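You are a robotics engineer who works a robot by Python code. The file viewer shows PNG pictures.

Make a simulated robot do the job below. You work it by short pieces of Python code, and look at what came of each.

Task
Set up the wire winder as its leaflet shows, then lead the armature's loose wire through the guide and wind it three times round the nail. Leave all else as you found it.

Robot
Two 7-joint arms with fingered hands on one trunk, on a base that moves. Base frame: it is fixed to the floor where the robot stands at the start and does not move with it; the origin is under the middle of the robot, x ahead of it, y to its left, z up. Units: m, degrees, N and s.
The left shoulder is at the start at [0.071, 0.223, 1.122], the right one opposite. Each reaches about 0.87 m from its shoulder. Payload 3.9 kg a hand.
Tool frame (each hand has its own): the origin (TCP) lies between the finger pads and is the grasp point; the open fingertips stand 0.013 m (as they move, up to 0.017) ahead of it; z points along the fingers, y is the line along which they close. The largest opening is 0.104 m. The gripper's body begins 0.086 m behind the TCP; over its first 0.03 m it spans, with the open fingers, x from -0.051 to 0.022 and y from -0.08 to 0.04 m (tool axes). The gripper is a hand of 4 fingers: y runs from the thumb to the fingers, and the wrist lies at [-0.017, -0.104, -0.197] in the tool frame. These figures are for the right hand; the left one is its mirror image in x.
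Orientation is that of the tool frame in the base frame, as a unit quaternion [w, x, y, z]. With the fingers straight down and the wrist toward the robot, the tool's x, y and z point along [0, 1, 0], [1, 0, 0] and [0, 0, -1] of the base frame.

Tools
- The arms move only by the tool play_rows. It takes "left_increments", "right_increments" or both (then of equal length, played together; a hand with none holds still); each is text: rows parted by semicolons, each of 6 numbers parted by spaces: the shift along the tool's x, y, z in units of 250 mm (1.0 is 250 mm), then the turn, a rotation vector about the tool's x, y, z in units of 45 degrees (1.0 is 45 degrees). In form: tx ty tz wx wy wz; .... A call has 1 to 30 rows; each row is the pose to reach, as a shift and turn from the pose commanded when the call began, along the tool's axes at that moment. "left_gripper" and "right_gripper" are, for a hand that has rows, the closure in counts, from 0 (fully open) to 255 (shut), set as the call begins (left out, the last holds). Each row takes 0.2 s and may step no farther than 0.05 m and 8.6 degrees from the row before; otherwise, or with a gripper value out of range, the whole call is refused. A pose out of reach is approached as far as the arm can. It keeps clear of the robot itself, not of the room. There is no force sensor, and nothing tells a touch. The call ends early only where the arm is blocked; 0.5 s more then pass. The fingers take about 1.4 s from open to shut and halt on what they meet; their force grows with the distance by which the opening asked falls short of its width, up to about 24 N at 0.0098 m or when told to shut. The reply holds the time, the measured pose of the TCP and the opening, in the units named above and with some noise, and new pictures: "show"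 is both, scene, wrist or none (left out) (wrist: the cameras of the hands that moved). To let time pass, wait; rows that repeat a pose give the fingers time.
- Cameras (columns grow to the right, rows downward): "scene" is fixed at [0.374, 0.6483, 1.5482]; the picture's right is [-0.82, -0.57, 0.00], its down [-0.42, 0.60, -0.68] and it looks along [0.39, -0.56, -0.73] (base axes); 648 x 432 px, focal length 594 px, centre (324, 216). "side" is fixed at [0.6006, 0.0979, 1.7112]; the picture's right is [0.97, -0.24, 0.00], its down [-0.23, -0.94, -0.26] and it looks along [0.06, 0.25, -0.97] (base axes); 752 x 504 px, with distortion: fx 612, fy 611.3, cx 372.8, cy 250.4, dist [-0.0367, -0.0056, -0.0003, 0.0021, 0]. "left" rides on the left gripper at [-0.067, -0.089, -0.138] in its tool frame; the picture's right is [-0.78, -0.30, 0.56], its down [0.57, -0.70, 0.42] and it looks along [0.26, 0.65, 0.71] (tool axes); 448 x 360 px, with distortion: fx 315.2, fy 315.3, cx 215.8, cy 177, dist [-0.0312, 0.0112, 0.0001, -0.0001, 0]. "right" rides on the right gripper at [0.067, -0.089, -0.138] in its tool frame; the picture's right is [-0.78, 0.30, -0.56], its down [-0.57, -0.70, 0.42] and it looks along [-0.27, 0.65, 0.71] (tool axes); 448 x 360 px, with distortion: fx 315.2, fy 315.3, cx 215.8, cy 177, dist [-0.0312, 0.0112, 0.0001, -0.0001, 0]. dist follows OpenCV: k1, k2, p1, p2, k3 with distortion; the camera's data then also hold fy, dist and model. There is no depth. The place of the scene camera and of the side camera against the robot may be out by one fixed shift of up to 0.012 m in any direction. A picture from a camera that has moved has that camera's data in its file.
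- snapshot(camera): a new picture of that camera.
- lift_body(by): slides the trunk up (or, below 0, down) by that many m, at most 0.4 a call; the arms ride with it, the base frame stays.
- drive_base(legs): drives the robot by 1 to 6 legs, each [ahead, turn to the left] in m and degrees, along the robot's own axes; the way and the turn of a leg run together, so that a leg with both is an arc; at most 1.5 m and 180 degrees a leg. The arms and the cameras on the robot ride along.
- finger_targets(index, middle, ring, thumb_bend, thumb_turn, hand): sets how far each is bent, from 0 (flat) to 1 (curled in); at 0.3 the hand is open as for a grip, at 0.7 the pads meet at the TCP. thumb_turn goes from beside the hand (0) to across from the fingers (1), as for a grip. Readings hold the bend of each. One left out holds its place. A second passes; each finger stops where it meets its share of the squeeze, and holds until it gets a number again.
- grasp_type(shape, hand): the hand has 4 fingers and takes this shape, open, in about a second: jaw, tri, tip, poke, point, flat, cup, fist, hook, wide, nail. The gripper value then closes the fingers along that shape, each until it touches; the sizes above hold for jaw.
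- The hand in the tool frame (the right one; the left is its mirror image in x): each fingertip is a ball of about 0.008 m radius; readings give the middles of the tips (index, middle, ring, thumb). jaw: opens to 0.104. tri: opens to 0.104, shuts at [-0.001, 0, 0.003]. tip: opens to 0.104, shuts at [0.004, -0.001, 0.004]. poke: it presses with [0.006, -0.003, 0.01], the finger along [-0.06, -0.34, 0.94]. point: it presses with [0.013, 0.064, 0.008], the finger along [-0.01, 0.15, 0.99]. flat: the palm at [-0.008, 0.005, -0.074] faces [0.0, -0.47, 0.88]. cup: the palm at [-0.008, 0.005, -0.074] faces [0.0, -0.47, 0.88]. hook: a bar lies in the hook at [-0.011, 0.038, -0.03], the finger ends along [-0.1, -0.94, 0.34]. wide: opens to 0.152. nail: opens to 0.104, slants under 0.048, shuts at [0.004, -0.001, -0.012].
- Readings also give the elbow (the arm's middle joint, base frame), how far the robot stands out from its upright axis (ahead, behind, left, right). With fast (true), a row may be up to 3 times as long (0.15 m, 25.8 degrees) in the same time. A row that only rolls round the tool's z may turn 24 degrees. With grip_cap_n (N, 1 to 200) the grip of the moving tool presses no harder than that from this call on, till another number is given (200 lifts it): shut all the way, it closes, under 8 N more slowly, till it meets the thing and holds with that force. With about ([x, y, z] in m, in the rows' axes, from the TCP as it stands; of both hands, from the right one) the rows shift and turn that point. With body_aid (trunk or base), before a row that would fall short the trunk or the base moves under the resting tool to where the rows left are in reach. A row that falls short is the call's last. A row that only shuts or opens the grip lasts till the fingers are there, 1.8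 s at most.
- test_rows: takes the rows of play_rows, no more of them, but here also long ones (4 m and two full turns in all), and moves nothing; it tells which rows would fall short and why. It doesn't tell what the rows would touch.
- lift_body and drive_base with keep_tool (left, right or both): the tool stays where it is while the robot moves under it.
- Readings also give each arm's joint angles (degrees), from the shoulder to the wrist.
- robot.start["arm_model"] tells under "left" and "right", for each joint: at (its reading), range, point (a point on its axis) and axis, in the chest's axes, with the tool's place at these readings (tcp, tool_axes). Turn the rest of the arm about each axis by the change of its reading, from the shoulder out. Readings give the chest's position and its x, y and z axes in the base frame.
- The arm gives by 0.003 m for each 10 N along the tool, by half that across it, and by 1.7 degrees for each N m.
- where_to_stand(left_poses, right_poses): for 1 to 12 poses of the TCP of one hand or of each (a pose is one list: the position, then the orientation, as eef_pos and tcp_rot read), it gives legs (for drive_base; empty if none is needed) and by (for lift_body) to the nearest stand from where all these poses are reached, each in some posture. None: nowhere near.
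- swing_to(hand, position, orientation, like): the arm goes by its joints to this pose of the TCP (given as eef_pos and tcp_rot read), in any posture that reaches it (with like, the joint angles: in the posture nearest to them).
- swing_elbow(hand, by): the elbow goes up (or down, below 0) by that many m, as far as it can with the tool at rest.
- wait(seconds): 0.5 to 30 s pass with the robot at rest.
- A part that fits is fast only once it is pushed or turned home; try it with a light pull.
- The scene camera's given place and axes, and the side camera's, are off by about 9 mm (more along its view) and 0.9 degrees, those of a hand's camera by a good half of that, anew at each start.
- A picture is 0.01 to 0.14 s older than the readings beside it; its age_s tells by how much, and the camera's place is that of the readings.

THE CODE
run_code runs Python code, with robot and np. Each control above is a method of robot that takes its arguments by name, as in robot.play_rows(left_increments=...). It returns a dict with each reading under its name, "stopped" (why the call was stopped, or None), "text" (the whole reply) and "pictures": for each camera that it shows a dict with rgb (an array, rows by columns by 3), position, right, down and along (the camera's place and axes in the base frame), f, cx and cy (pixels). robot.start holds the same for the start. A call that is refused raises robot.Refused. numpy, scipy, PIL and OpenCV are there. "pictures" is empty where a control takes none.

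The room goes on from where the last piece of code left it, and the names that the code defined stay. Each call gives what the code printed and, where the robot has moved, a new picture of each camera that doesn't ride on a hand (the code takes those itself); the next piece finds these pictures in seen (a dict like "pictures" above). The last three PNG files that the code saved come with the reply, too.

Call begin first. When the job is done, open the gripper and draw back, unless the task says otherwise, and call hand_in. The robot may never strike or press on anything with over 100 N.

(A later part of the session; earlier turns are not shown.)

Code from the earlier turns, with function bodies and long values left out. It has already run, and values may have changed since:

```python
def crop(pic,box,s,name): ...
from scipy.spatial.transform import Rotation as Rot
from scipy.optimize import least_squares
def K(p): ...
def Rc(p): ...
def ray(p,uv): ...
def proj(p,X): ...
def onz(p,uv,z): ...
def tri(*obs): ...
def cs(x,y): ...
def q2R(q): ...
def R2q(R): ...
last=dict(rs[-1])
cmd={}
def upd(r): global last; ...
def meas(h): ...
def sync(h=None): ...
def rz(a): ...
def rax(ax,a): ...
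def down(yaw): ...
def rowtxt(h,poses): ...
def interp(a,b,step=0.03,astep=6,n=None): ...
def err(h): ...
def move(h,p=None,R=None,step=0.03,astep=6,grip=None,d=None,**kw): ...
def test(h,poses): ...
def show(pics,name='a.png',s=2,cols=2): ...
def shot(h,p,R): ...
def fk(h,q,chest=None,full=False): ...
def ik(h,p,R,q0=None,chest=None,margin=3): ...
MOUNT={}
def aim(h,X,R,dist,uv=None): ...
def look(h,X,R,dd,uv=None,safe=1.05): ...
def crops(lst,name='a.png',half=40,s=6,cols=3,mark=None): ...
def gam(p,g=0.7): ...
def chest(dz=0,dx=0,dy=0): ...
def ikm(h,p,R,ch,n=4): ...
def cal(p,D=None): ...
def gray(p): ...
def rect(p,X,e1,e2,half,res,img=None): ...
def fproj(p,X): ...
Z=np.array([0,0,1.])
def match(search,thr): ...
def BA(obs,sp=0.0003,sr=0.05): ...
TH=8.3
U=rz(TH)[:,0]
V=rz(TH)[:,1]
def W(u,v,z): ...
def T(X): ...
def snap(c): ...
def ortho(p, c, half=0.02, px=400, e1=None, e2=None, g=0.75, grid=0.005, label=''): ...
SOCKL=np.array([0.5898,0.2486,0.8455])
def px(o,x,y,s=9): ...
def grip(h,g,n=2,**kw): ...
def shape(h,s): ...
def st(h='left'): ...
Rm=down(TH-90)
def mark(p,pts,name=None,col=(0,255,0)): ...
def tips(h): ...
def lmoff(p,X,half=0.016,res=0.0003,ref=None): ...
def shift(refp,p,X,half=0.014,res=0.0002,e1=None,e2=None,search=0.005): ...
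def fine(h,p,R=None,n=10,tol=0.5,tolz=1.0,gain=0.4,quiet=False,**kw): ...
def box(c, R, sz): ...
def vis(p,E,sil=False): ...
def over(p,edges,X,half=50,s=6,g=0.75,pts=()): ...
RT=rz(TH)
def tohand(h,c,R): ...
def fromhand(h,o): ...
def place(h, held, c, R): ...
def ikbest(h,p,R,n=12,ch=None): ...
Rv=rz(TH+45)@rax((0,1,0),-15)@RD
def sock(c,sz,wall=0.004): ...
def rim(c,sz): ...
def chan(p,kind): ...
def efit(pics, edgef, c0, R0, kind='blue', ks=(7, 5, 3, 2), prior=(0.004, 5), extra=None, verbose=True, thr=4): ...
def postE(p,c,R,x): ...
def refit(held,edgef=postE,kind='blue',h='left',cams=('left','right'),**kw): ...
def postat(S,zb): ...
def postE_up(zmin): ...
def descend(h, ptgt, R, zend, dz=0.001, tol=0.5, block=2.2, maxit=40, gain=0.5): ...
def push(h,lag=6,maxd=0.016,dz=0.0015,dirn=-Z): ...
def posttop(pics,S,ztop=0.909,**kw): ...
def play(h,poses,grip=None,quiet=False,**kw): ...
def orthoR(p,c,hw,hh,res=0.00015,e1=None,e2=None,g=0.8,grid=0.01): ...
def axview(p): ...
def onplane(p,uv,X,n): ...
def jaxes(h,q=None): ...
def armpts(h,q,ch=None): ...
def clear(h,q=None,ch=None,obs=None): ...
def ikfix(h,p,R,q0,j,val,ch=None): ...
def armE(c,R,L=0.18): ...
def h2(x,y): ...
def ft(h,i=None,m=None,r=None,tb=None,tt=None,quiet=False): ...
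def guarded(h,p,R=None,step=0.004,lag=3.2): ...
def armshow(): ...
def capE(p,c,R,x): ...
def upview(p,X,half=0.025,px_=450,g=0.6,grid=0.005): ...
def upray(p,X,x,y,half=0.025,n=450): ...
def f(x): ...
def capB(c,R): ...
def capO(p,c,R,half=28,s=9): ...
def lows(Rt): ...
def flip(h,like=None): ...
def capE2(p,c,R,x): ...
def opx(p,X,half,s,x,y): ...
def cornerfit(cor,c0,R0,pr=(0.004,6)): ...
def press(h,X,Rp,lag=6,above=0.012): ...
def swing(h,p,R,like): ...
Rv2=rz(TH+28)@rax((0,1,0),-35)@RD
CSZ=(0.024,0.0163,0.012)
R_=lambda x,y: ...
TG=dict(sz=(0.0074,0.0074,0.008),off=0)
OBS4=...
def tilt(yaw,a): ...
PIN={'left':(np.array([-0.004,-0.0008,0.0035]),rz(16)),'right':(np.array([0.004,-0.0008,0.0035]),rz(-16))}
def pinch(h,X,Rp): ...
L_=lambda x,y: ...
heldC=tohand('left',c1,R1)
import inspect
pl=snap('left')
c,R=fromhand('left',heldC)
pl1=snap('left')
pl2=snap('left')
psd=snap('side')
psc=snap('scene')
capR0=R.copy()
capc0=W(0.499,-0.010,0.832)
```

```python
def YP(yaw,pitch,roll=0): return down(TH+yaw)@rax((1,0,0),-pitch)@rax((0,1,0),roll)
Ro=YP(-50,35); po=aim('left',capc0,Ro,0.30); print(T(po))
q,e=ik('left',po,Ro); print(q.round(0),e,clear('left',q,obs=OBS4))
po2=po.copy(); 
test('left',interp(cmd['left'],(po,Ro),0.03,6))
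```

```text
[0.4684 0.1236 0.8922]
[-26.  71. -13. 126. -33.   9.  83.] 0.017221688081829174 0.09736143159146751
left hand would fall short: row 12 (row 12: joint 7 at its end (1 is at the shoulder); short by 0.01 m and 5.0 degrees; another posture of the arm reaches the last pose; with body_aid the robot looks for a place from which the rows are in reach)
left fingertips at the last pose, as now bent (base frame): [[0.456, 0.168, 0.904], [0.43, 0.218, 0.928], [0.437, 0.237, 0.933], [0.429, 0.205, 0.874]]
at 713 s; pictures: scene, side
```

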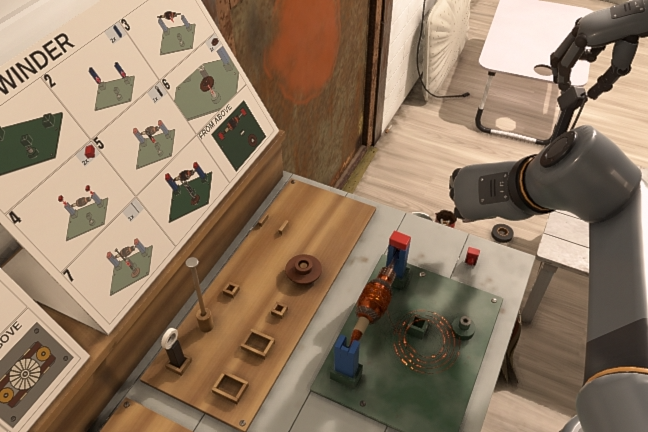

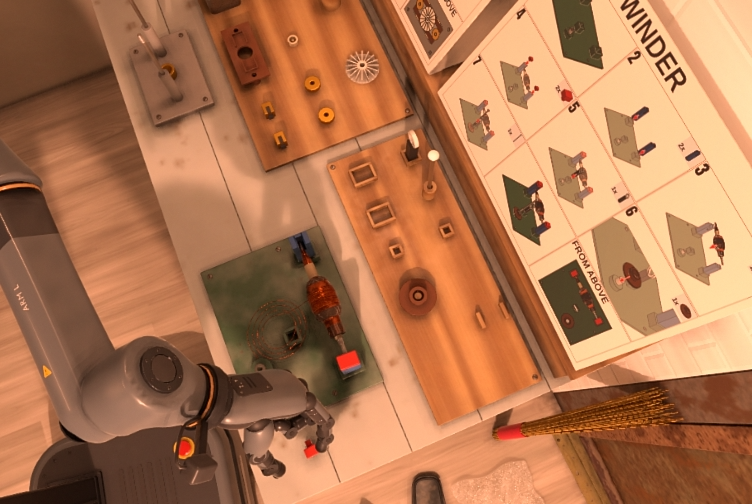

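```python
move('left',W(0.50,0.15,1.05),YP(-10,5,0),step=0.03)
move('left',W(0.50,0.40,1.10),YP(-15,15,0),step=0.03); print(last['left_joint angles'])
shape('right','tip'); grip('right',160)
pg,Rg=pinch('right',capc0,tilt(0,43)); print(T(pg)); print(ikbest('right',pg,Rg)[:4])
pv=aim('right',capc0,Rv,0.25); print(T(pv), ik('right',pv,Rv))
```

```text
left uvz [0.5011 0.1498 1.0503] err mm [ 1.1 -0.2  0.3] deg [ 0.2  0.  -0.2] w 0.0387
!! stopped None ['left hand out of reach, approached as far as the arm can: row 1 (row 1: joint 4, 6 at its end (1 is at the shoulder); short by 0.029 m and 1.0 degrees)'] err [  37.1796 -247.5884  -49.7   ] [ 0.8451 10.2688  4.8319]
[22.0, 32.3, -5.2, 143.9, 28.5, -115.0, 34.7]
[ 0.4987 -0.0154  0.8318]
[(28.50848025796472, array([  46.,   49.,  -62.,  107., -135.,   43.,  -87.])), (28.487147441745094, array([  6.,   9., -36., 116.,  13., -68.,  64.])), (28.329733043432014, array([  7.,  11., -37., 116.,  14., -68.,  66.])), (28.277970175883134, array([  4.,   5., -34., 115.,  12., -70.,  60.]))]
[ 0.5045 -0.0951  0.8952] (array([ 10.8654,  12.5647, -22.4114, 124.4298,  33.642 , -77.2426, -13.6955]), np.float64(0.00022300159081927828))
at 718 s; pictures: scene, side
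```

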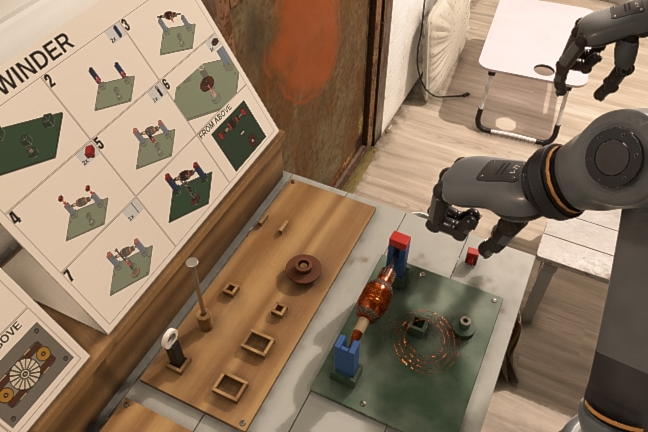

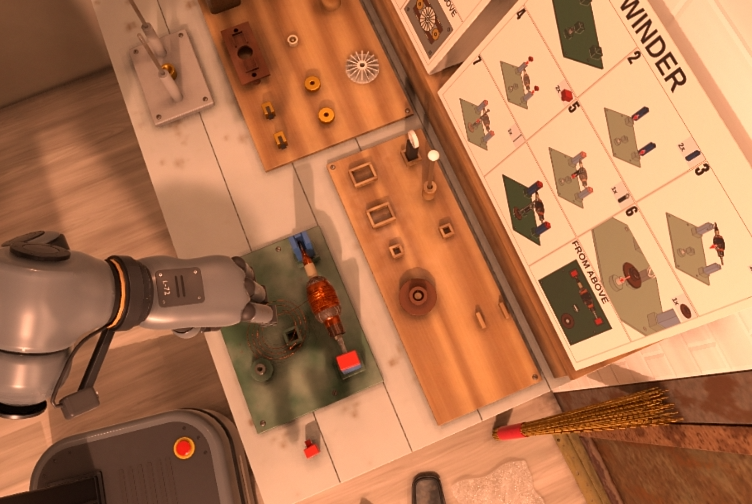

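```python
move('left',W(0.56,0.17,1.05),YP(-10,20,0),step=0.02)
move('left',W(0.58,0.36,1.06),YP(-15,30,0),step=0.03); print(last['left_joint angles'])
move('right',W(0.48,-0.20,1.00),step=0.02)
move('right',pv+Z*0.06,Rv); move('right',pv,Rv)
pr1=snap('right'); psd=snap('side'); psc=snap('scene')
c,R,_=efit([pr1,psd,psc],capE2,capc0,capR0,'red'); print(T(c))
show([capO(p,c,R,half=25,s=8) for p in (pr1,pl1,psd,psc)],s=1)
```

```text
left uvz [0.5599 0.1721 1.0492] err mm [-0.1  2.1 -0.8] deg [-0.2 -0.3  0.2] w 0.0387
left uvz [0.5782 0.3602 1.0624] err mm [-1.8  0.2  2.4] deg [-0.2  0.  -0.1] w 0.0387
[1.9, 33.4, 34.2, 129.6, 52.6, -75.4, -4.5]
right uvz [ 0.4819 -0.1981  0.9991] err mm [ 1.9  1.9 -0.9] deg [-0.2  0.2  0.2] w 0.0376
right uvz [ 0.5058 -0.0938  0.9545] err mm [ 1.3  1.3 -0.7] deg [-0.3  0.2 -0.2] w 0.0376
right uvz [ 0.506  -0.094   0.8942] err mm [ 1.6  1.1 -1. ] deg [-0.3  0.2 -0.1] w 0.0376
fit n 98 med px 0.28 out 0.06 d [-0.3 -2.3  2.2] tilt uvz [ 69.4 -68.4  69.5] extra []
[ 0.4987 -0.0123  0.8342]
at 725 s; pictures: scene, side, a.png
```

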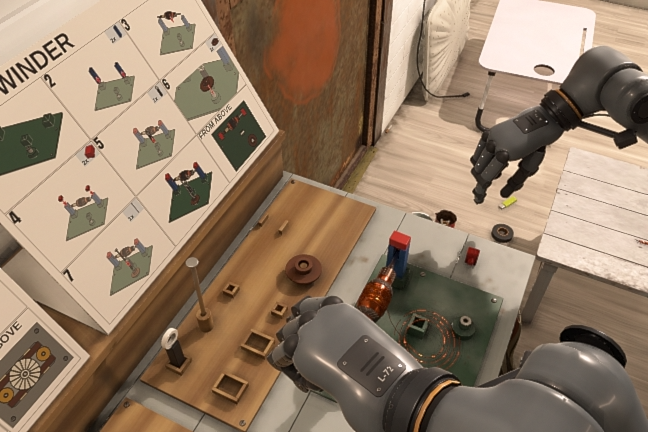

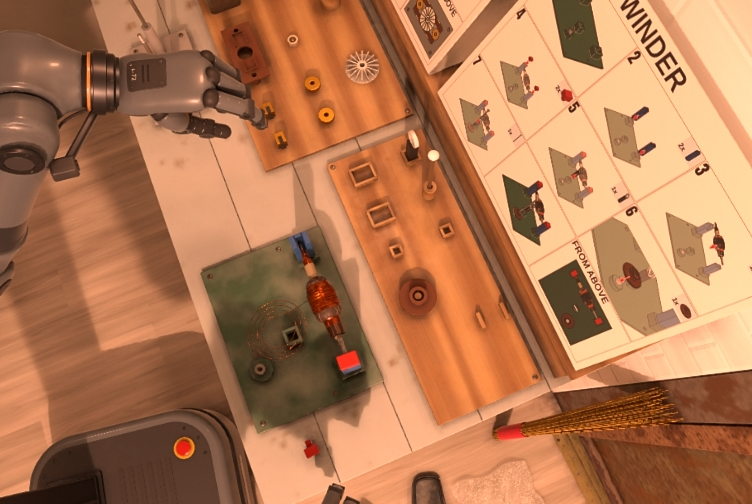

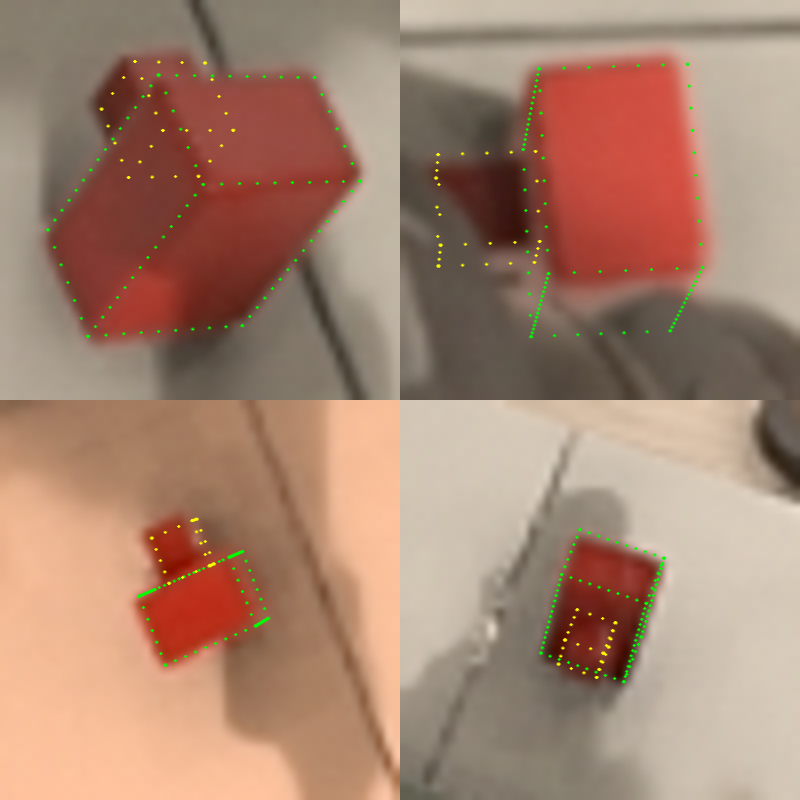

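```python
capc,capR=c.copy(),R.copy(); print(np.round(RT.T@capR,3))
pg,Rg=pinch('right',capc+Z*0.002-V*0.001,tilt(0,42)); print(T(pg))
grip('right',165)
move('right',cmd['right'][0]+Z*0.03)
move('right',pg+Z*0.07,Rg); print(last['right_joint angles'])
move('right',pg+Z*0.03,Rg,step=0.01)
fine('right',pg+Z*0.014,Rg,step=0.008)
pr2=snap('right'); psc=snap('scene'); psd=snap('side')
print([T(t).round(4) for t in tips('right')])
show([over(p,[vis(p,b) for b in capB(capc,capR)],capc,half=50,s=5,pts=tips('right')) for p in (pr2,psc,psd)],s=1,cols=3)
```

```text
[[ 0.007 -1.     0.006]
 [ 0.009 -0.006 -1.   ]
 [ 1.     0.007  0.009]]
[ 0.4983 -0.0186  0.8361]
right uvz [ 0.5039 -0.0946  0.9239] err mm [-0.5  0.5 -1.3] deg [-0.2  0.1 -0.2] w 0.0363
right uvz [ 0.4989 -0.0184  0.9041] err mm [ 0.5  0.2 -2. ] deg [-0.6  0.1 -0.3] w 0.0363
[14.6, 13.1, -36.3, 122.6, 17.0, -79.6, 71.8]
right uvz [ 0.4974 -0.0179  0.8649] err mm [-0.9  0.7 -1.2] deg [-0.5  0.1  0.1] w 0.0363
right uvz [ 0.4983 -0.0187  0.8492] off [-0.  -0.1 -0.9] [-0.05  0.07 -0.09] w 0.0363 it 5
[array([ 0.525 , -0.014 ,  0.8474]), array([ 0.4909, -0.0562,  0.8766]), array([ 0.4831, -0.0749,  0.8711]), array([ 0.4719, -0.0106,  0.8515])]
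at 733 s; pictures: scene, side, a.png
```

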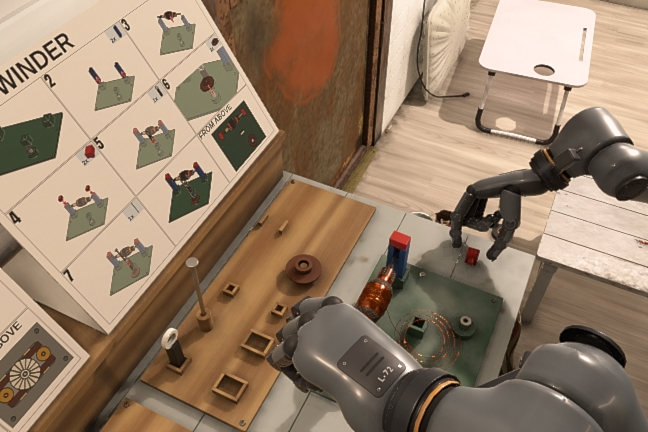

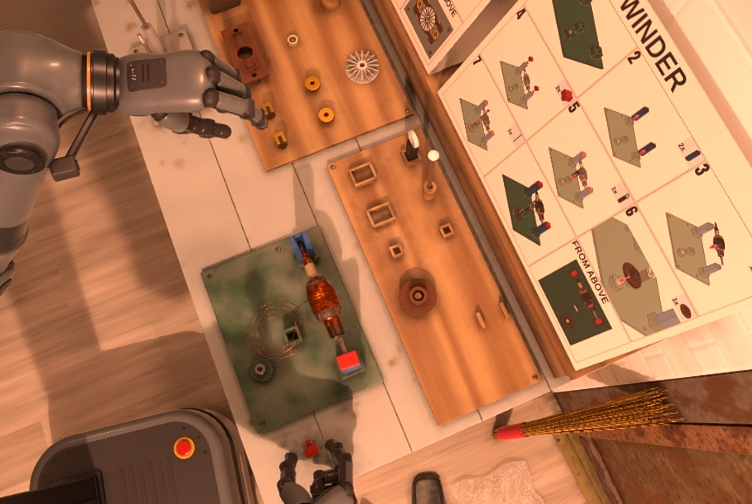

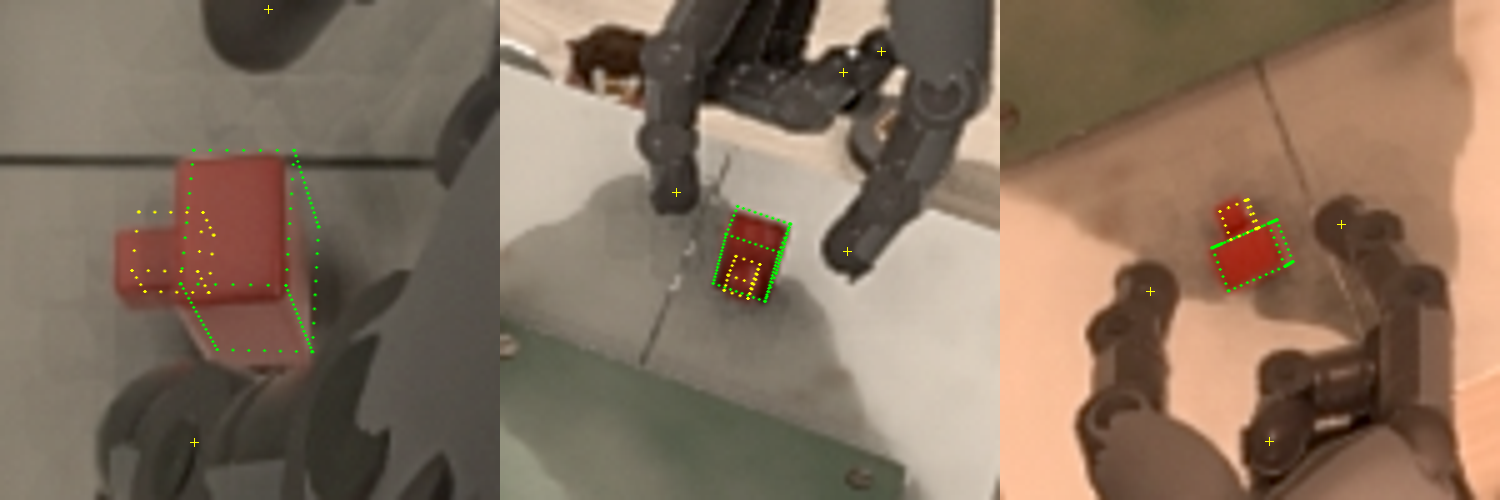

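```python
pg2=pg-U*0.0008+V*0.0005
grip('right',195)
fine('right',pg2+Z*0.010,Rg,step=0.008)
ok=descend('right',pg2,Rg,pg2[2],dz=0.002,tol=0.8,block=1.8)
print([T(t).round(4) for t in tips('right')])
pr2=snap('right'); psc=snap('scene'); psd=snap('side')
show([over(p,[vis(p,b) for b in capB(capc,capR)],capc,half=50,s=5,pts=tips('right')) for p in (pr2,psc,psd)],s=1,cols=3)
```

```text
right uvz [ 0.4983 -0.0188  0.8464] off [ 0.8 -0.7  0.3] [ 0.04 -0.05 -0.05] w 0.0241 it 9
done 10.3(0.8,-0.7|-1.7) 10.8(-0.9,-0.6|-1.2) 10.3(-0.4,1.1|-1.7) 10.5(-0.4,1.1|-1.5) 10.0(0.4,-0.3|-2.0) 8.3(0.2,-0.6|-1.7) 5.6(-0.8,0.1|-2.4) 5.3(0.5,-1.0|-2.7) 5.4(0.6,-1.1|-2.6) 5.5(-0.0,-0.6|-2.5) 4.6(-0.7,2.2|-1.4) 5.0(0.0,-0.4|-1.0) 0.9(0.2,0.7|-3.1) -0.8(-0.3,-0.1|-2.8) -2.5(-0.6,1.1|-2.5)
[array([ 0.5166, -0.0129,  0.832 ]), array([ 0.4898, -0.0545,  0.86  ]), array([ 0.4824, -0.0726,  0.8555]), array([ 0.4759, -0.0107,  0.8353])]
at 747 s; pictures: scene, side, a.png
```

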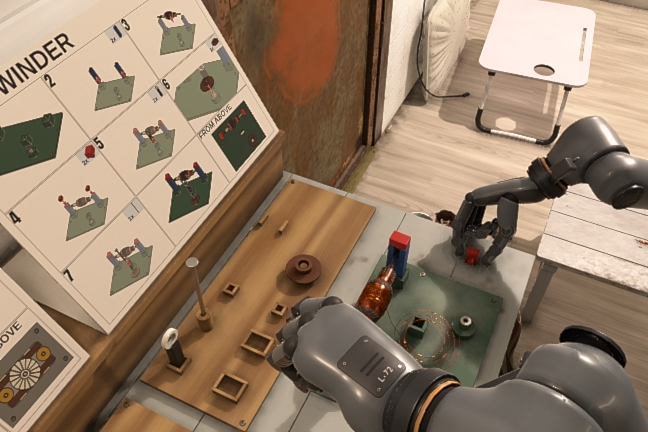

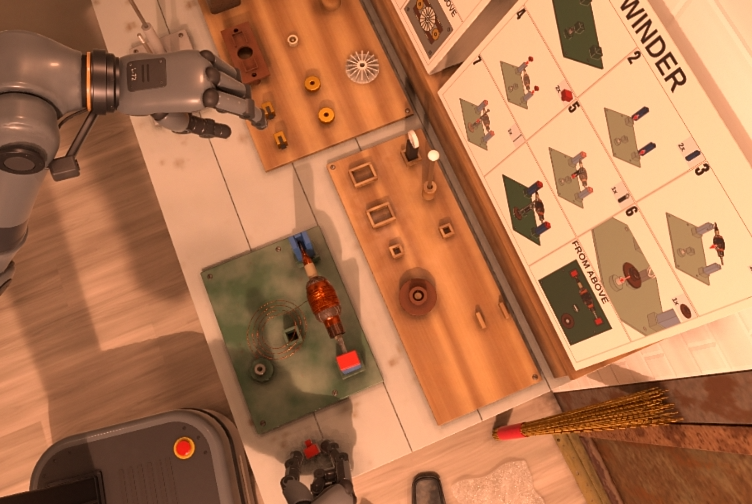

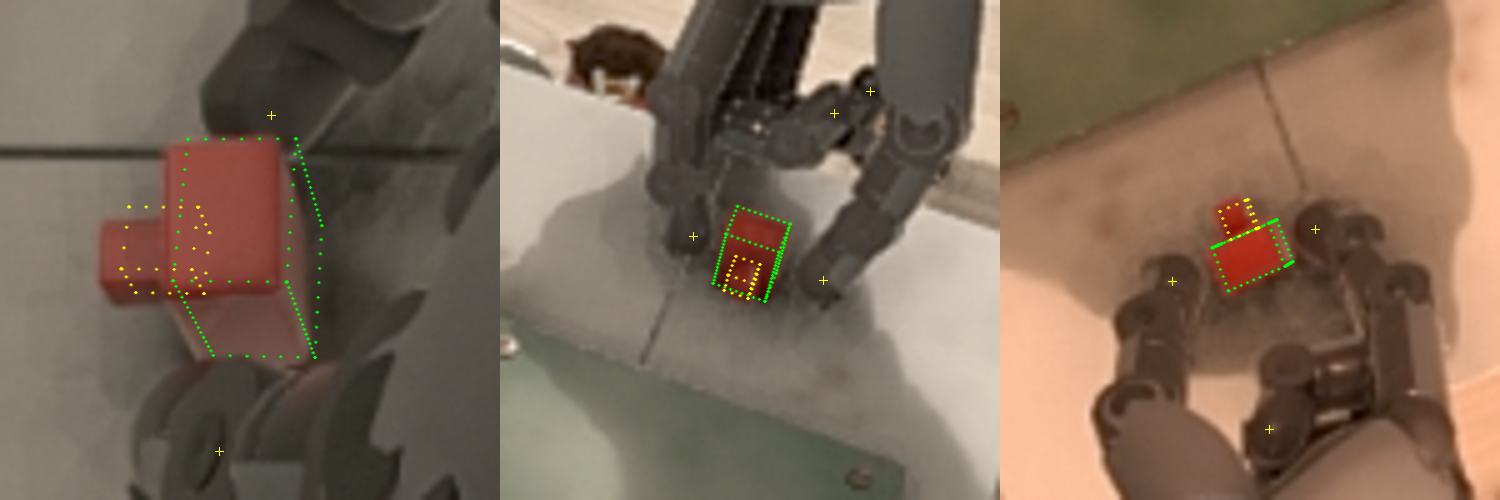

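```python
move('right',d=Z*0.0015+U*0.001,quiet=True)
print(grip('right',215,grip_cap_n=4)[0])
print(grip('right',255,n=3,grip_cap_n=4)[0])
print(grip('right',255,n=3,grip_cap_n=10)[0])
print([T(t).round(4) for t in tips('right')])
heldC=tohand('right',capc-U*0.0008+V*0.0008,capR)
pr2=snap('right')
move('right',d=Z*0.02,step=0.005); move('right',d=Z*0.05,step=0.015)
pr3=snap('right'); c,R=fromhand('right',heldC)
show([capO(pr2,capc,capR,half=36,s=7),capO(pr3,c,R,half=36,s=7)],s=1); st('right')
```

```text
0.0177
0.0177
0.0152
[array([ 0.514 , -0.0133,  0.8355]), array([ 0.4947, -0.0646,  0.8713]), array([ 0.488 , -0.0832,  0.865 ]), array([ 0.4851, -0.0143,  0.8371])]
right uvz [ 0.4981 -0.019   0.8561] err mm [-0.1 -0.  -1.5] deg [-0.   0.5 -0.1] w 0.0149
right uvz [ 0.4986 -0.018   0.9059] err mm [ 0.4  1.  -1.7] deg [-0.   0.5 -0.1] w 0.0156
right uvz [ 0.4986 -0.018   0.9059] err [ 0.42  1.03 -1.7 ] [-0.05  0.51 -0.09] w 0.0156 tips [[7.9, 13.8, 4.0], [-11.2, -3.3, -56.8], [0.2, -14.7, 2.4]]
at 752 s; pictures: scene, side, a.png
```

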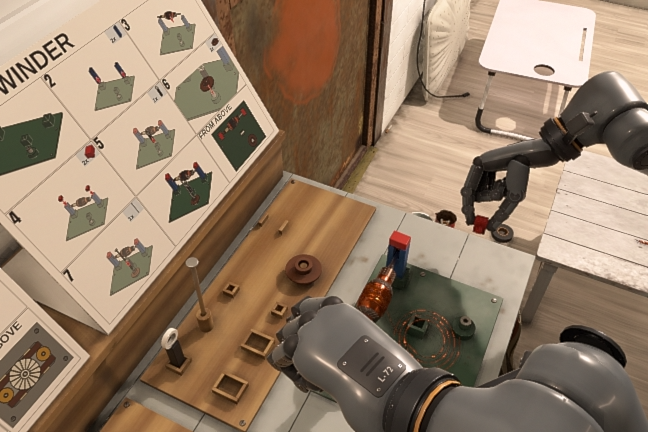

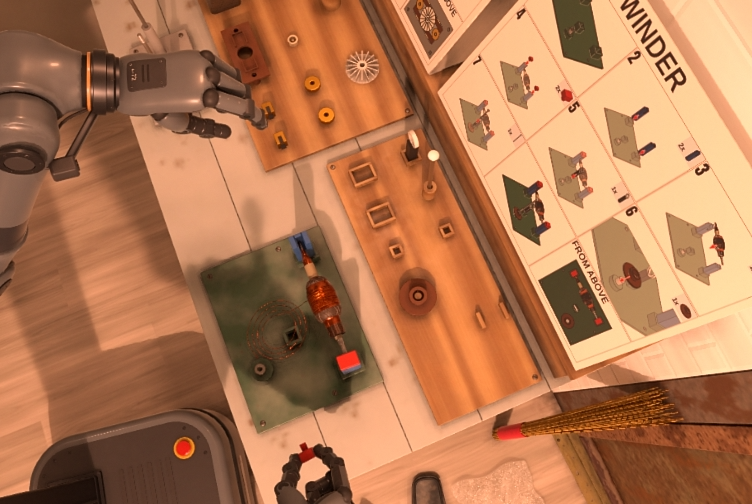

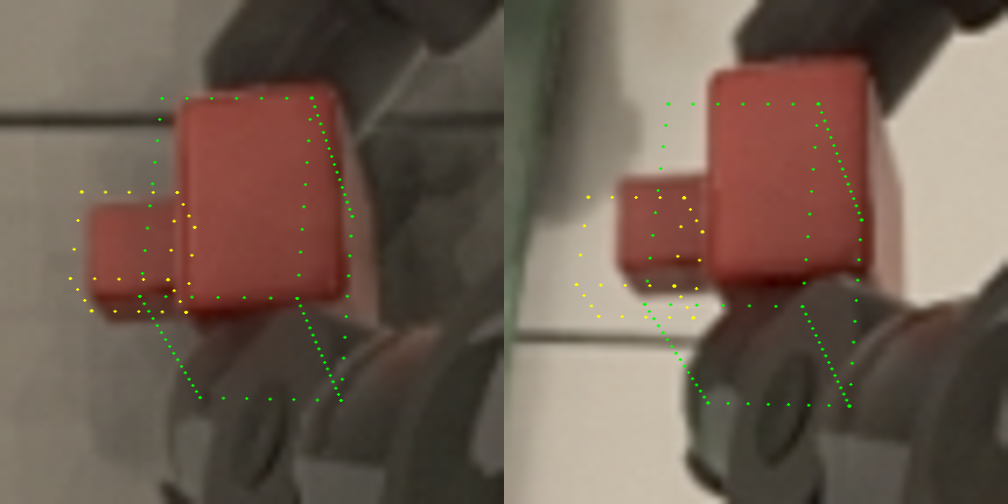

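```python
PT=0.9075
print(np.round(RT.T@(tilt(90,-48)@tilt(0,42).T@capR),2))
Rcap=RT@np.round(RT.T@(tilt(90,-48)@tilt(0,42).T@capR))
ph,Rh=place('right',heldC,W(0.5903,0.2476,PT+0.055),Rcap); print(T(ph))
path=interp(cmd['right'],(W(0.52,0.0,0.99),Rg),0.03,6)
path+=interp(path[-1],(W(0.56,0.12,0.99),Rh),0.02,5)
path+=interp(path[-1],(ph,Rh),0.02,5)
q=np.array(last['right_joint angles'])
for k,(p,R) in enumerate(path):
    q,e=ik('right',p,R,q)
    if k%4==0 or k==len(path)-1: print(k,q.round(0),round(e,1),round(clear('right',q,obs=OBS4),3))
print(len(path))
```

```text
[[-1.   -0.01 -0.01]
 [ 0.01 -1.    0.01]
 [-0.01  0.01  1.  ]]
[0.5884 0.249  0.9705]
0 [ 19.  12. -35. 123.  19. -83.  73.] 0.0 0.187
4 [ 30.  11. -35. 121.  20. -88.  70.] 0.0 0.209
8 [ 35.  14. -42. 119.  18. -82.  59.] 0.0 0.206
12 [ 40.  17. -48. 117.  16. -76.  48.] 0.0 0.204
16 [ 46.  19. -54. 115.  15. -70.  37.] 0.0 0.202
20 [ 51.  21. -60. 113.  13. -63.  26.] 0.0 0.193
24 [ 57.  23. -66. 110.  12. -56.  15.] 0.0 0.176
28 [ 62.  17. -71. 101.  11. -52.  10.] 0.0 0.158
32 [ 68.   3. -73.  84.  10. -48.  14.] 0.0 0.146
33 [ 70.  -0. -74.  78.  10. -47.  14.] 0.0 0.141
34
at 752 s; pictures: none, as the robot has not moved
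```

```python
move('left',W(0.58,0.45,1.06),YP(-15,30,0),step=0.03)
play('right',path); print(last['right_joint angles'])
pr3=snap('right'); c,R=fromhand('right',heldC)
Rl=YP(-15,40); pl_=aim('left',W(0.59,0.2476,0.935),Rl,0.26,uv=(340,200)); print(T(pl_), ik('left',pl_,Rl))
show([pr3],s=2)
```

```text
left uvz [0.5787 0.4507 1.061 ] err mm [-1.3  0.7  1. ] deg [-0.2  0.  -0.1] w 0.0387
right uvz [0.5898 0.2487 0.9663] err mm [ 1.4 -0.3 -4.2] deg [-0.2  0.4 -0.1] w 0.0153
[68.6, -0.9, -73.1, 77.5, 9.5, -46.4, 13.3]
[0.5285 0.3325 0.9907] (array([-14.6853,  11.8805,  32.2951, 140.8796,  51.6829, -59.7162, -20.1463]), np.float64(0.0015001286335487528))
at 761 s; pictures: scene, side, a.png
```

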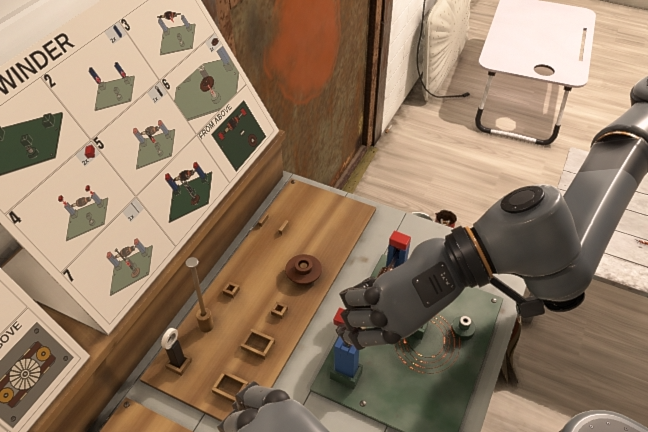

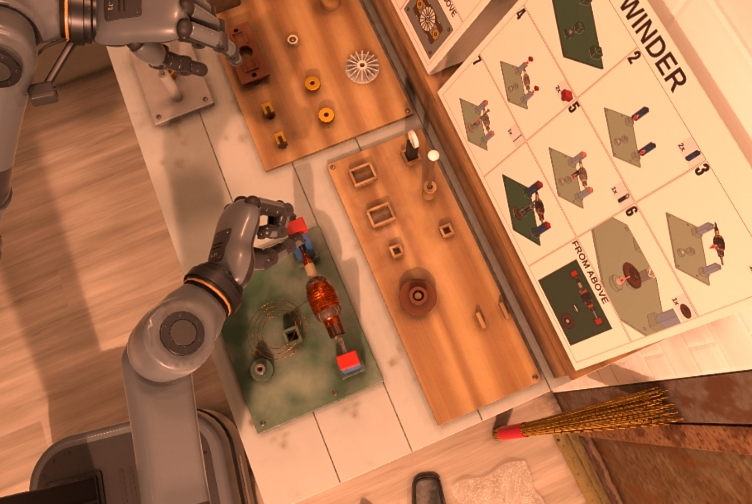

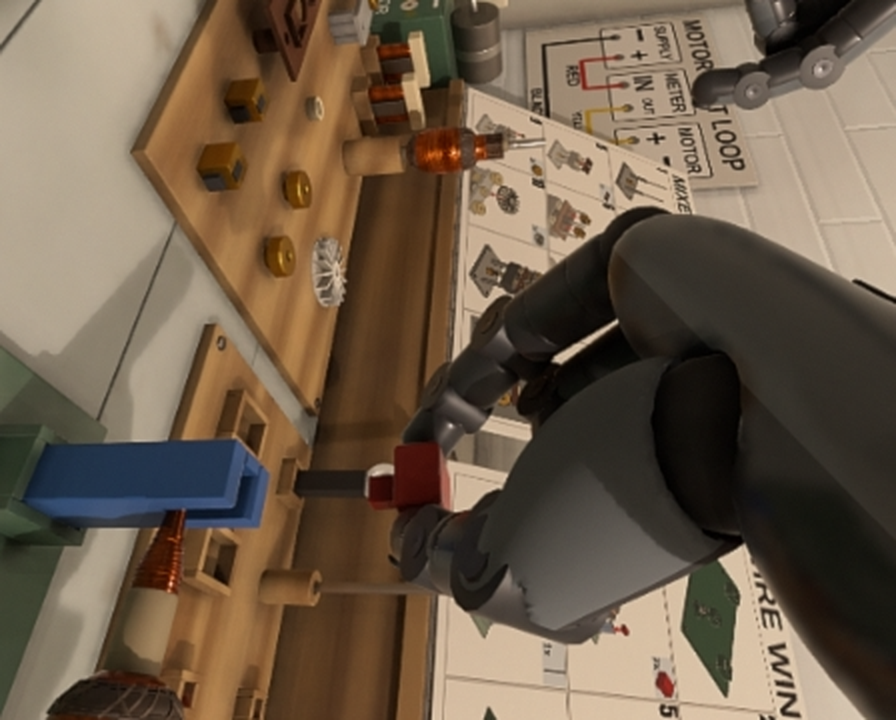

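```python
X=W(0.59,0.2476,0.925)
for yaw,pit in [(-45,35),(-60,30),(-75,30),(-60,40),(-75,40),(-90,30)]:
    Rl=YP(yaw,pit); pl_=aim('left',X,Rl,0.27,uv=(340,200)); q,e=ik('left',pl_,Rl)
    print(yaw,pit,T(pl_).round(3),'cam',T(pl_+Rl@MOUNT['left'][0]).round(3),q.round(0),round(e,1),round(clear('left',q,obs=OBS4),3))
```

```text
-45 35 [0.577 0.354 0.992] cam [0.423 0.416 1.054] [  6.  30.  42. 110.  85. -85. -42.] 0.0 0.034
-60 30 [0.608 0.349 1.   ] cam [0.478 0.443 1.074] [ 18.  39.  35.  92.  90. -96. -50.] 0.0 0.055
-75 30 [0.633 0.341 1.   ] cam [0.532 0.465 1.074] [  31.   47.   25.   70.   98. -103.  -63.] 0.0 0.067
-60 40 [0.602 0.359 0.985] cam [0.467 0.462 1.033] [ 16.  36.  41.  88.  96. -95. -57.] 0.0 0.005
-75 40 [0.63  0.352 0.985] cam [0.526 0.487 1.033] [  32.   43.   34.   63.   98. -107.  -69.] 0.0 0.02
-90 30 [0.656 0.326 1.   ] cam [0.59  0.473 1.074] [  55.   54.    1.   36.  105. -112.  -83.] 0.0 0.074
at 761 s; pictures: none, as the robot has not moved
```

```python
Rl=YP(-65,28); pl_=aim('left',X,Rl,0.27,uv=(340,200)); 
move('left',pl_+Z*0.04,Rl); move('left',pl_,Rl); print(last['left_joint angles'],clear('left',obs=OBS4))
pl3=snap('left'); pr3=snap('right'); psd=snap('side'); c,R=fromhand('right',heldC)
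show([capO(p,c,R,half=30,s=8) for p in (pl3,pr3,psd)],s=1,cols=3)
show([pl3],'b.png',s=2)
for p in (pl3,pr3,psd): print(np.round(proj(p,c)).astype(int)-30)
```

```text
left uvz [0.6176 0.3441 1.0426] err mm [-0.  -0.4  0.3] deg [-0.2  0.   0. ] w 0.0387
left uvz [0.6176 0.3453 1.0017] err mm [-0.1  0.7 -0.6] deg [-0.1 -0.1  0. ] w 0.0387
[21.4, 44.7, 30.0, 85.8, 94.3, -96.6, -53.2] 0.06438315188269558
[282 142]
[174 220]
[267 200]
at 764 s; pictures: scene, side, a.png, b.png
```

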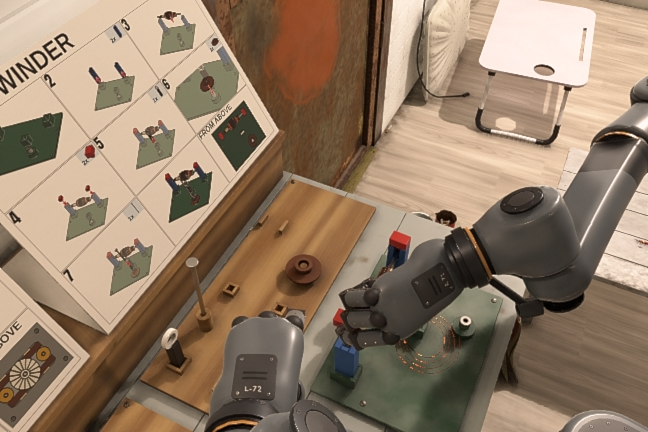

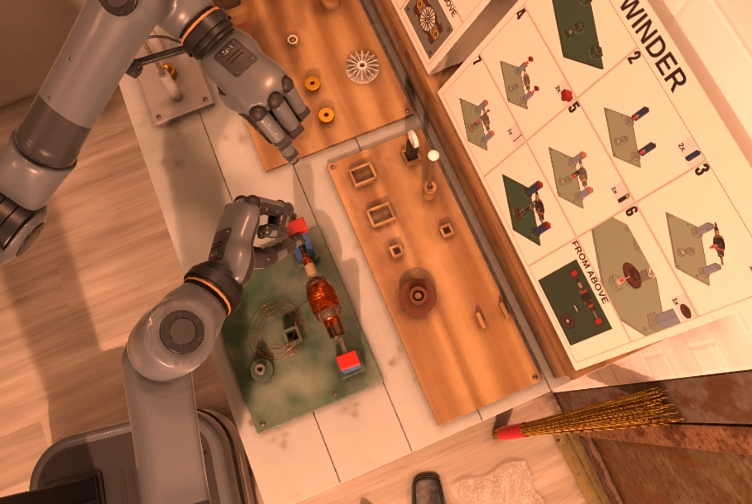

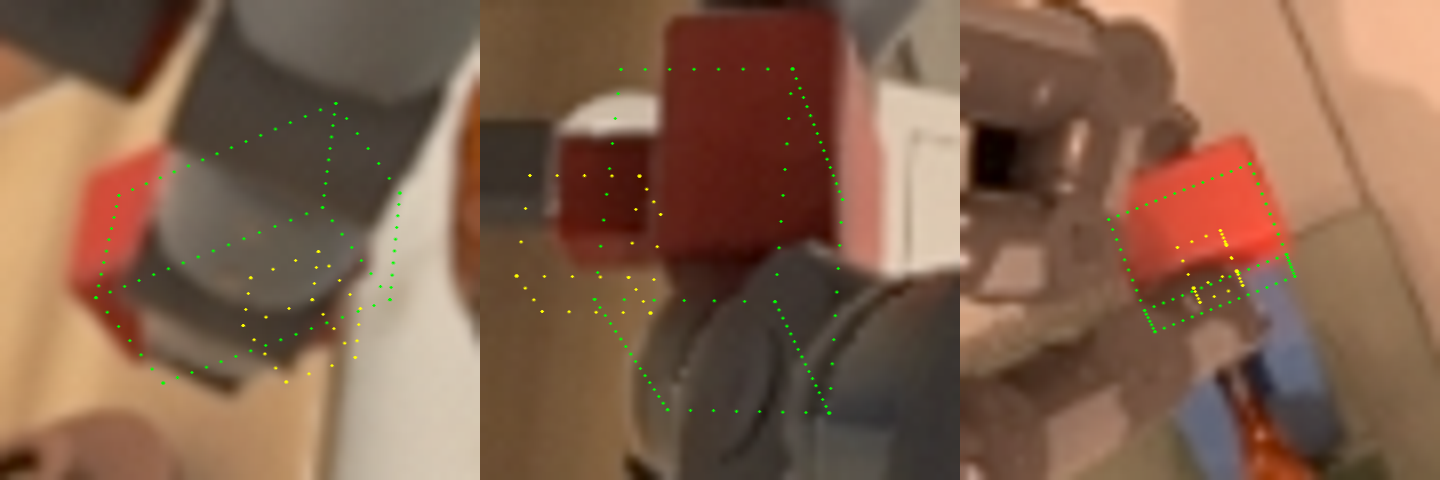

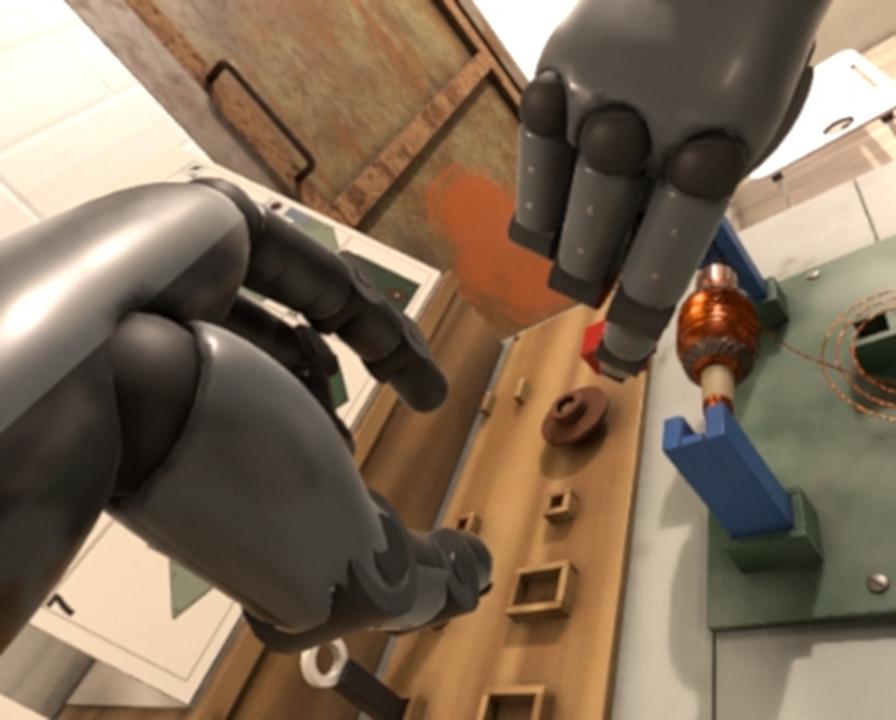

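```python
def cp(o,x,y,s=8): return np.array([o[0]+x/s-0.5,o[1]+y/s-0.5])
oL,oR,oS=(282,142),(174,220),(267,200)
obs=[((1,-1,-1),pr3,cp(oR,185,15)),((1,-1,1),pr3,cp(oR,357,6)),((1,1,1),pr3,cp(oR,358,258)),((1,1,-1),pr3,cp(oR,179,260)),((-1,-1,1),pr3,cp(oR,404,148)),
((-1,-1,1),psd,cp(oS,283,133)),((-1,1,1),psd,cp(oS,323,235)),((1,-1,1),psd,cp(oS,162,183)),
((-1,1,1),pl3,cp(oL,88,183)),((-1,-1,1),pl3,cp(oL,70,285)),((-1,-1,-1),pl3,cp(oL,135,360))]
def f(x):
    Rr=Rot.from_rotvec(x[3:6]).as_matrix()@R; s=np.array(CSZ)+x[6:9]
    return np.concatenate([(proj(p,c+x[:3]+Rr@(np.array(k)*s/2))-uv)/0.7 for k,p,uv in obs]+[x[:3]/0.005,x[3:6]/0.15,x[6:]/0.001])
s=least_squares(f,np.zeros(9),x_scale=[1e-3]*3+[1e-2]*3+[1e-3]*3); print(np.round(s.fun[:-9]*.7,1)); print(T(s.x[:3])*1000,np.degrees(T(s.x[3:6])),s.x[6:]*1000)
c2=c+s.x[:3]; R2=Rot.from_rotvec(s.x[3:6]).as_matrix()@R
CSZ=tuple(np.array(CSZ)+s.x[6:9]); print(CSZ)
heldC=tohand('right',c2,R2)
show([capO(p,c2,R2,half=30,s=8) for p in (pl3,pr3,psd)],s=1,cols=3)
print([R2.T@(t-c2)*1000 for t in tips('right')])
```

```text
[ 0.9  1.2  0.1  0.8 -0.4 -0.7  0.1  0.2  0.8  0.8 -0.4  0.3 -1.1 -0.3 -2.6  0.4  0.9 -0.8 -0.3  1.5 -0.3  2.3]
[0.4252 3.2699 3.6997] [-3.2403 -1.8039 -2.2844] [-0.7438  1.2178 -0.2547]
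(np.float64(0.02325622441827439), np.float64(0.017517821248741915), np.float64(0.011745303386856186))
[array([  2.9649, -13.2939,  -0.7746]), array([35.6051, 12.6955, 50.406 ]), array([27.7366, 18.8334, 68.2123]), array([ 3.2456, 16.6002, -2.5728])]
at 764 s; pictures: a.png
```

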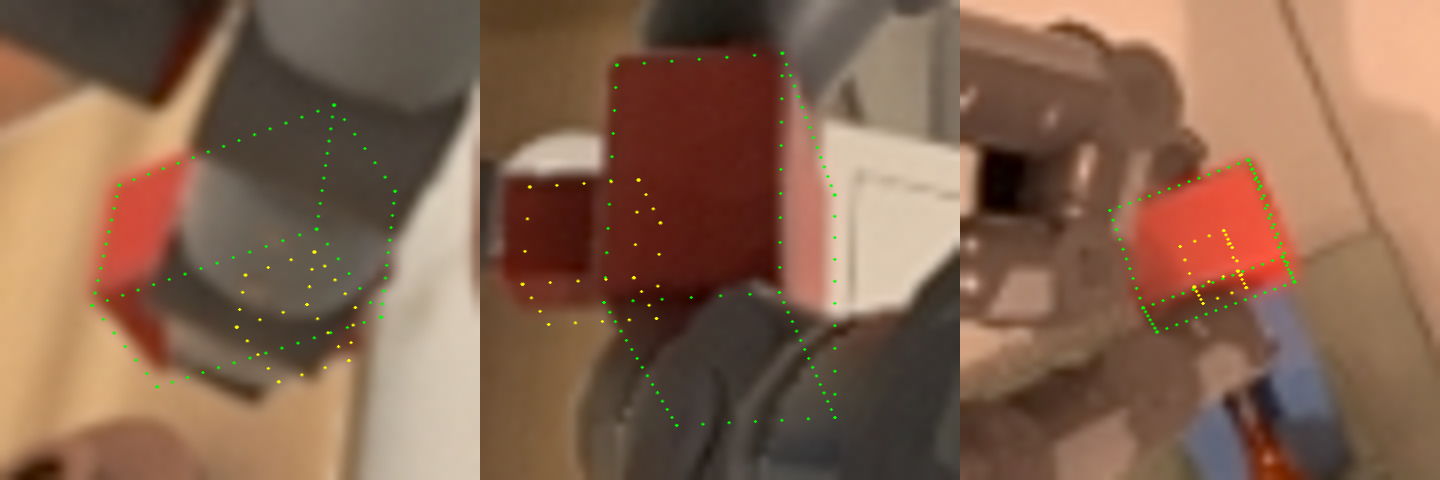

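```python
TG['sz']=(0.0074,0.0074,0.0095)
ph,Rh=place('right',heldC,W(0.5900,0.2480,PT+0.030),Rcap)
move('right',ph,Rh,step=0.01)
ph,Rh=place('right',heldC,W(0.5900,0.2480,PT+0.020),Rcap)
fine('right',ph,Rh,step=0.005)
pl3=snap('left'); pr3=snap('right'); psd=snap('side'); c,R=fromhand('right',heldC)
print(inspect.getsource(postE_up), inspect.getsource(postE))
pb=box(W(SOCKL[0],SOCKL[1],PT-0.02),RT,(0.024,0.0175,0.04))
X=W(0.59,0.248,PT+0.008)
show([over(p,[vis(p,b) for b in capB(c,R)]+[vis(p,pb)],X,half=hh,s=480//(2*hh)) for p,hh in ((pl3,40),(pr3,60),(psd,30))],s=1,cols=3)
```

```text
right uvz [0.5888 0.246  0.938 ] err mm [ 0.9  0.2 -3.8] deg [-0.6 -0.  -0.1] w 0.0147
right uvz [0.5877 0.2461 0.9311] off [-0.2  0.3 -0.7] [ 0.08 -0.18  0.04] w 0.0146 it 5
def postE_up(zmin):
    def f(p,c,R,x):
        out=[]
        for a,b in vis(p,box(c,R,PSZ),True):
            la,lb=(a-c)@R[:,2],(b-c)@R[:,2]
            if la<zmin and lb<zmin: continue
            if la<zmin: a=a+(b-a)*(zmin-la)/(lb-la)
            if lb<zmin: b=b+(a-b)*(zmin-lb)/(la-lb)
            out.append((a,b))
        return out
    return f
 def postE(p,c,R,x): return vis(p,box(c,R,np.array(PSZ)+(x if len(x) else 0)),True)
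at 769 s; pictures: scene, side, a.png
```

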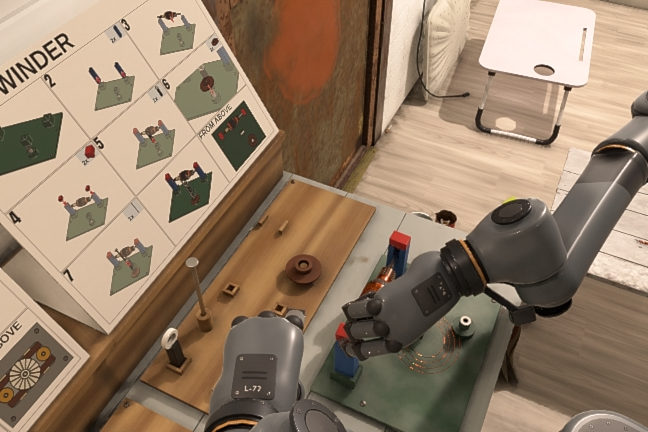

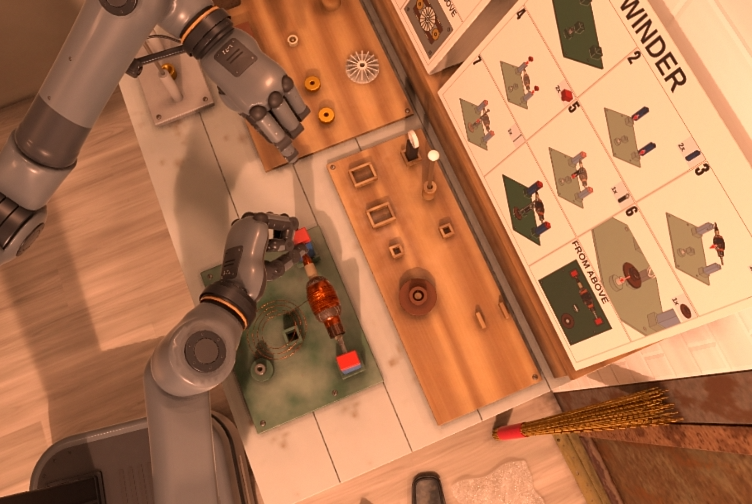

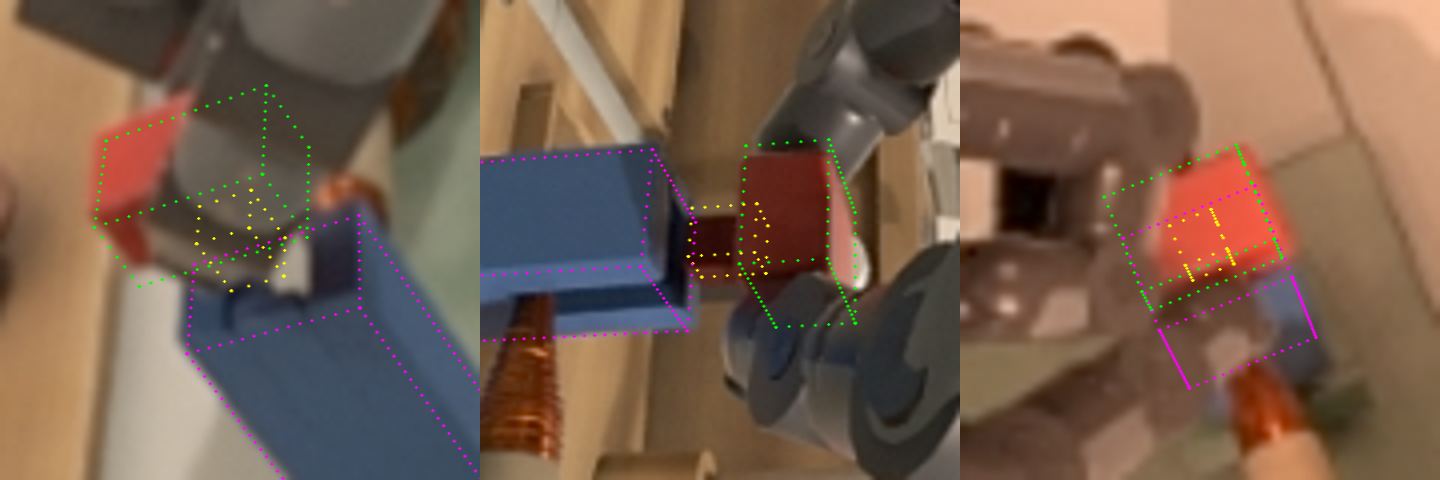

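```python
pt=ph+V*0.0010
ok=descend('right',pt,Rh,pt[2]-0.0115,dz=0.001,tol=0.7,block=0.5)
pl3=snap('left'); pr3=snap('right'); psd=snap('side'); c,R=fromhand('right',heldC); print(T(c)); st('right')
show([over(p,[vis(p,b) for b in capB(c,R)]+[vis(p,pb)],X,half=hh,s=480//(2*hh)) for p,hh in ((pl3,40),(pr3,60),(psd,30))],s=1,cols=3)
```

```text
maxit 10.8(-0.2,-0.7|-4.6) 10.4(-0.0,-0.8|-5.0) 11.5(0.4,0.3|-3.9) 10.8(1.0,-1.1|-3.6) 10.5(-1.0,0.5|-3.9) 11.4(-0.1,-0.2|-3.0) 8.5(1.5,0.5|-4.9) 9.4(-0.3,0.4|-4.0) 7.9(0.3,-0.5|-4.5) 8.0(-0.6,-0.7|-3.4) 8.0(-0.7,-0.5|-3.4) 8.9(1.0,1.8|-2.5) 7.2(0.3,0.2|-4.2) 7.1(0.3,0.1|-3.3) 5.6(0.4,-0.6|-3.8) 5.6(0.2,-0.5|-3.8) 5.2(-0.7,0.3|-3.2) 5.1(-0.7,0.2|-3.3) 4.2(0.3,0.6|-4.2) 4.1(0.3,0.6|-3.3) 2.8(0.1,0.2|-3.6) 1.0(-0.6,-0.6|-4.4) 1.0(-0.6,-0.6|-4.4) 1.0(-0.6,-0.6|-4.4) 2.3(1.5,1.4|-3.1) 2.1(-1.8,0.1|-3.3) 1.7(0.7,0.1|-3.7) 1.8(0.6,0.2|-3.6) 1.0(-0.7,-0.4|-3.4) 1.1(-0.7,-0.3|-3.3) 0.0(-0.9,0.6|-4.4) 0.0(-1.0,0.7|-4.4) -0.1(-0.6,0.1|-4.5) -0.1(-0.6,0.1|-3.5) -0.9(0.9,-0.0|-3.3) -1.1(0.5,0.2|-3.5) -0.8(0.9,-1.2|-2.2) -0.8(1.0,-1.2|-2.2) -1.0(0.5,-0.7|-2.4) -1.0(0.6,-0.9|-2.4)
[0.5895 0.2505 0.9159]
right uvz [0.5874 0.2483 0.9202] err [ 0.68  1.25 -1.5 ] [0.03 0.24 0.05] w 0.0151 tips [[8.5, 13.3, 4.0], [-11.2, -3.3, -56.8], [-0.4, -15.0, 3.1]]
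at 786 s; pictures: scene, side, a.png
```

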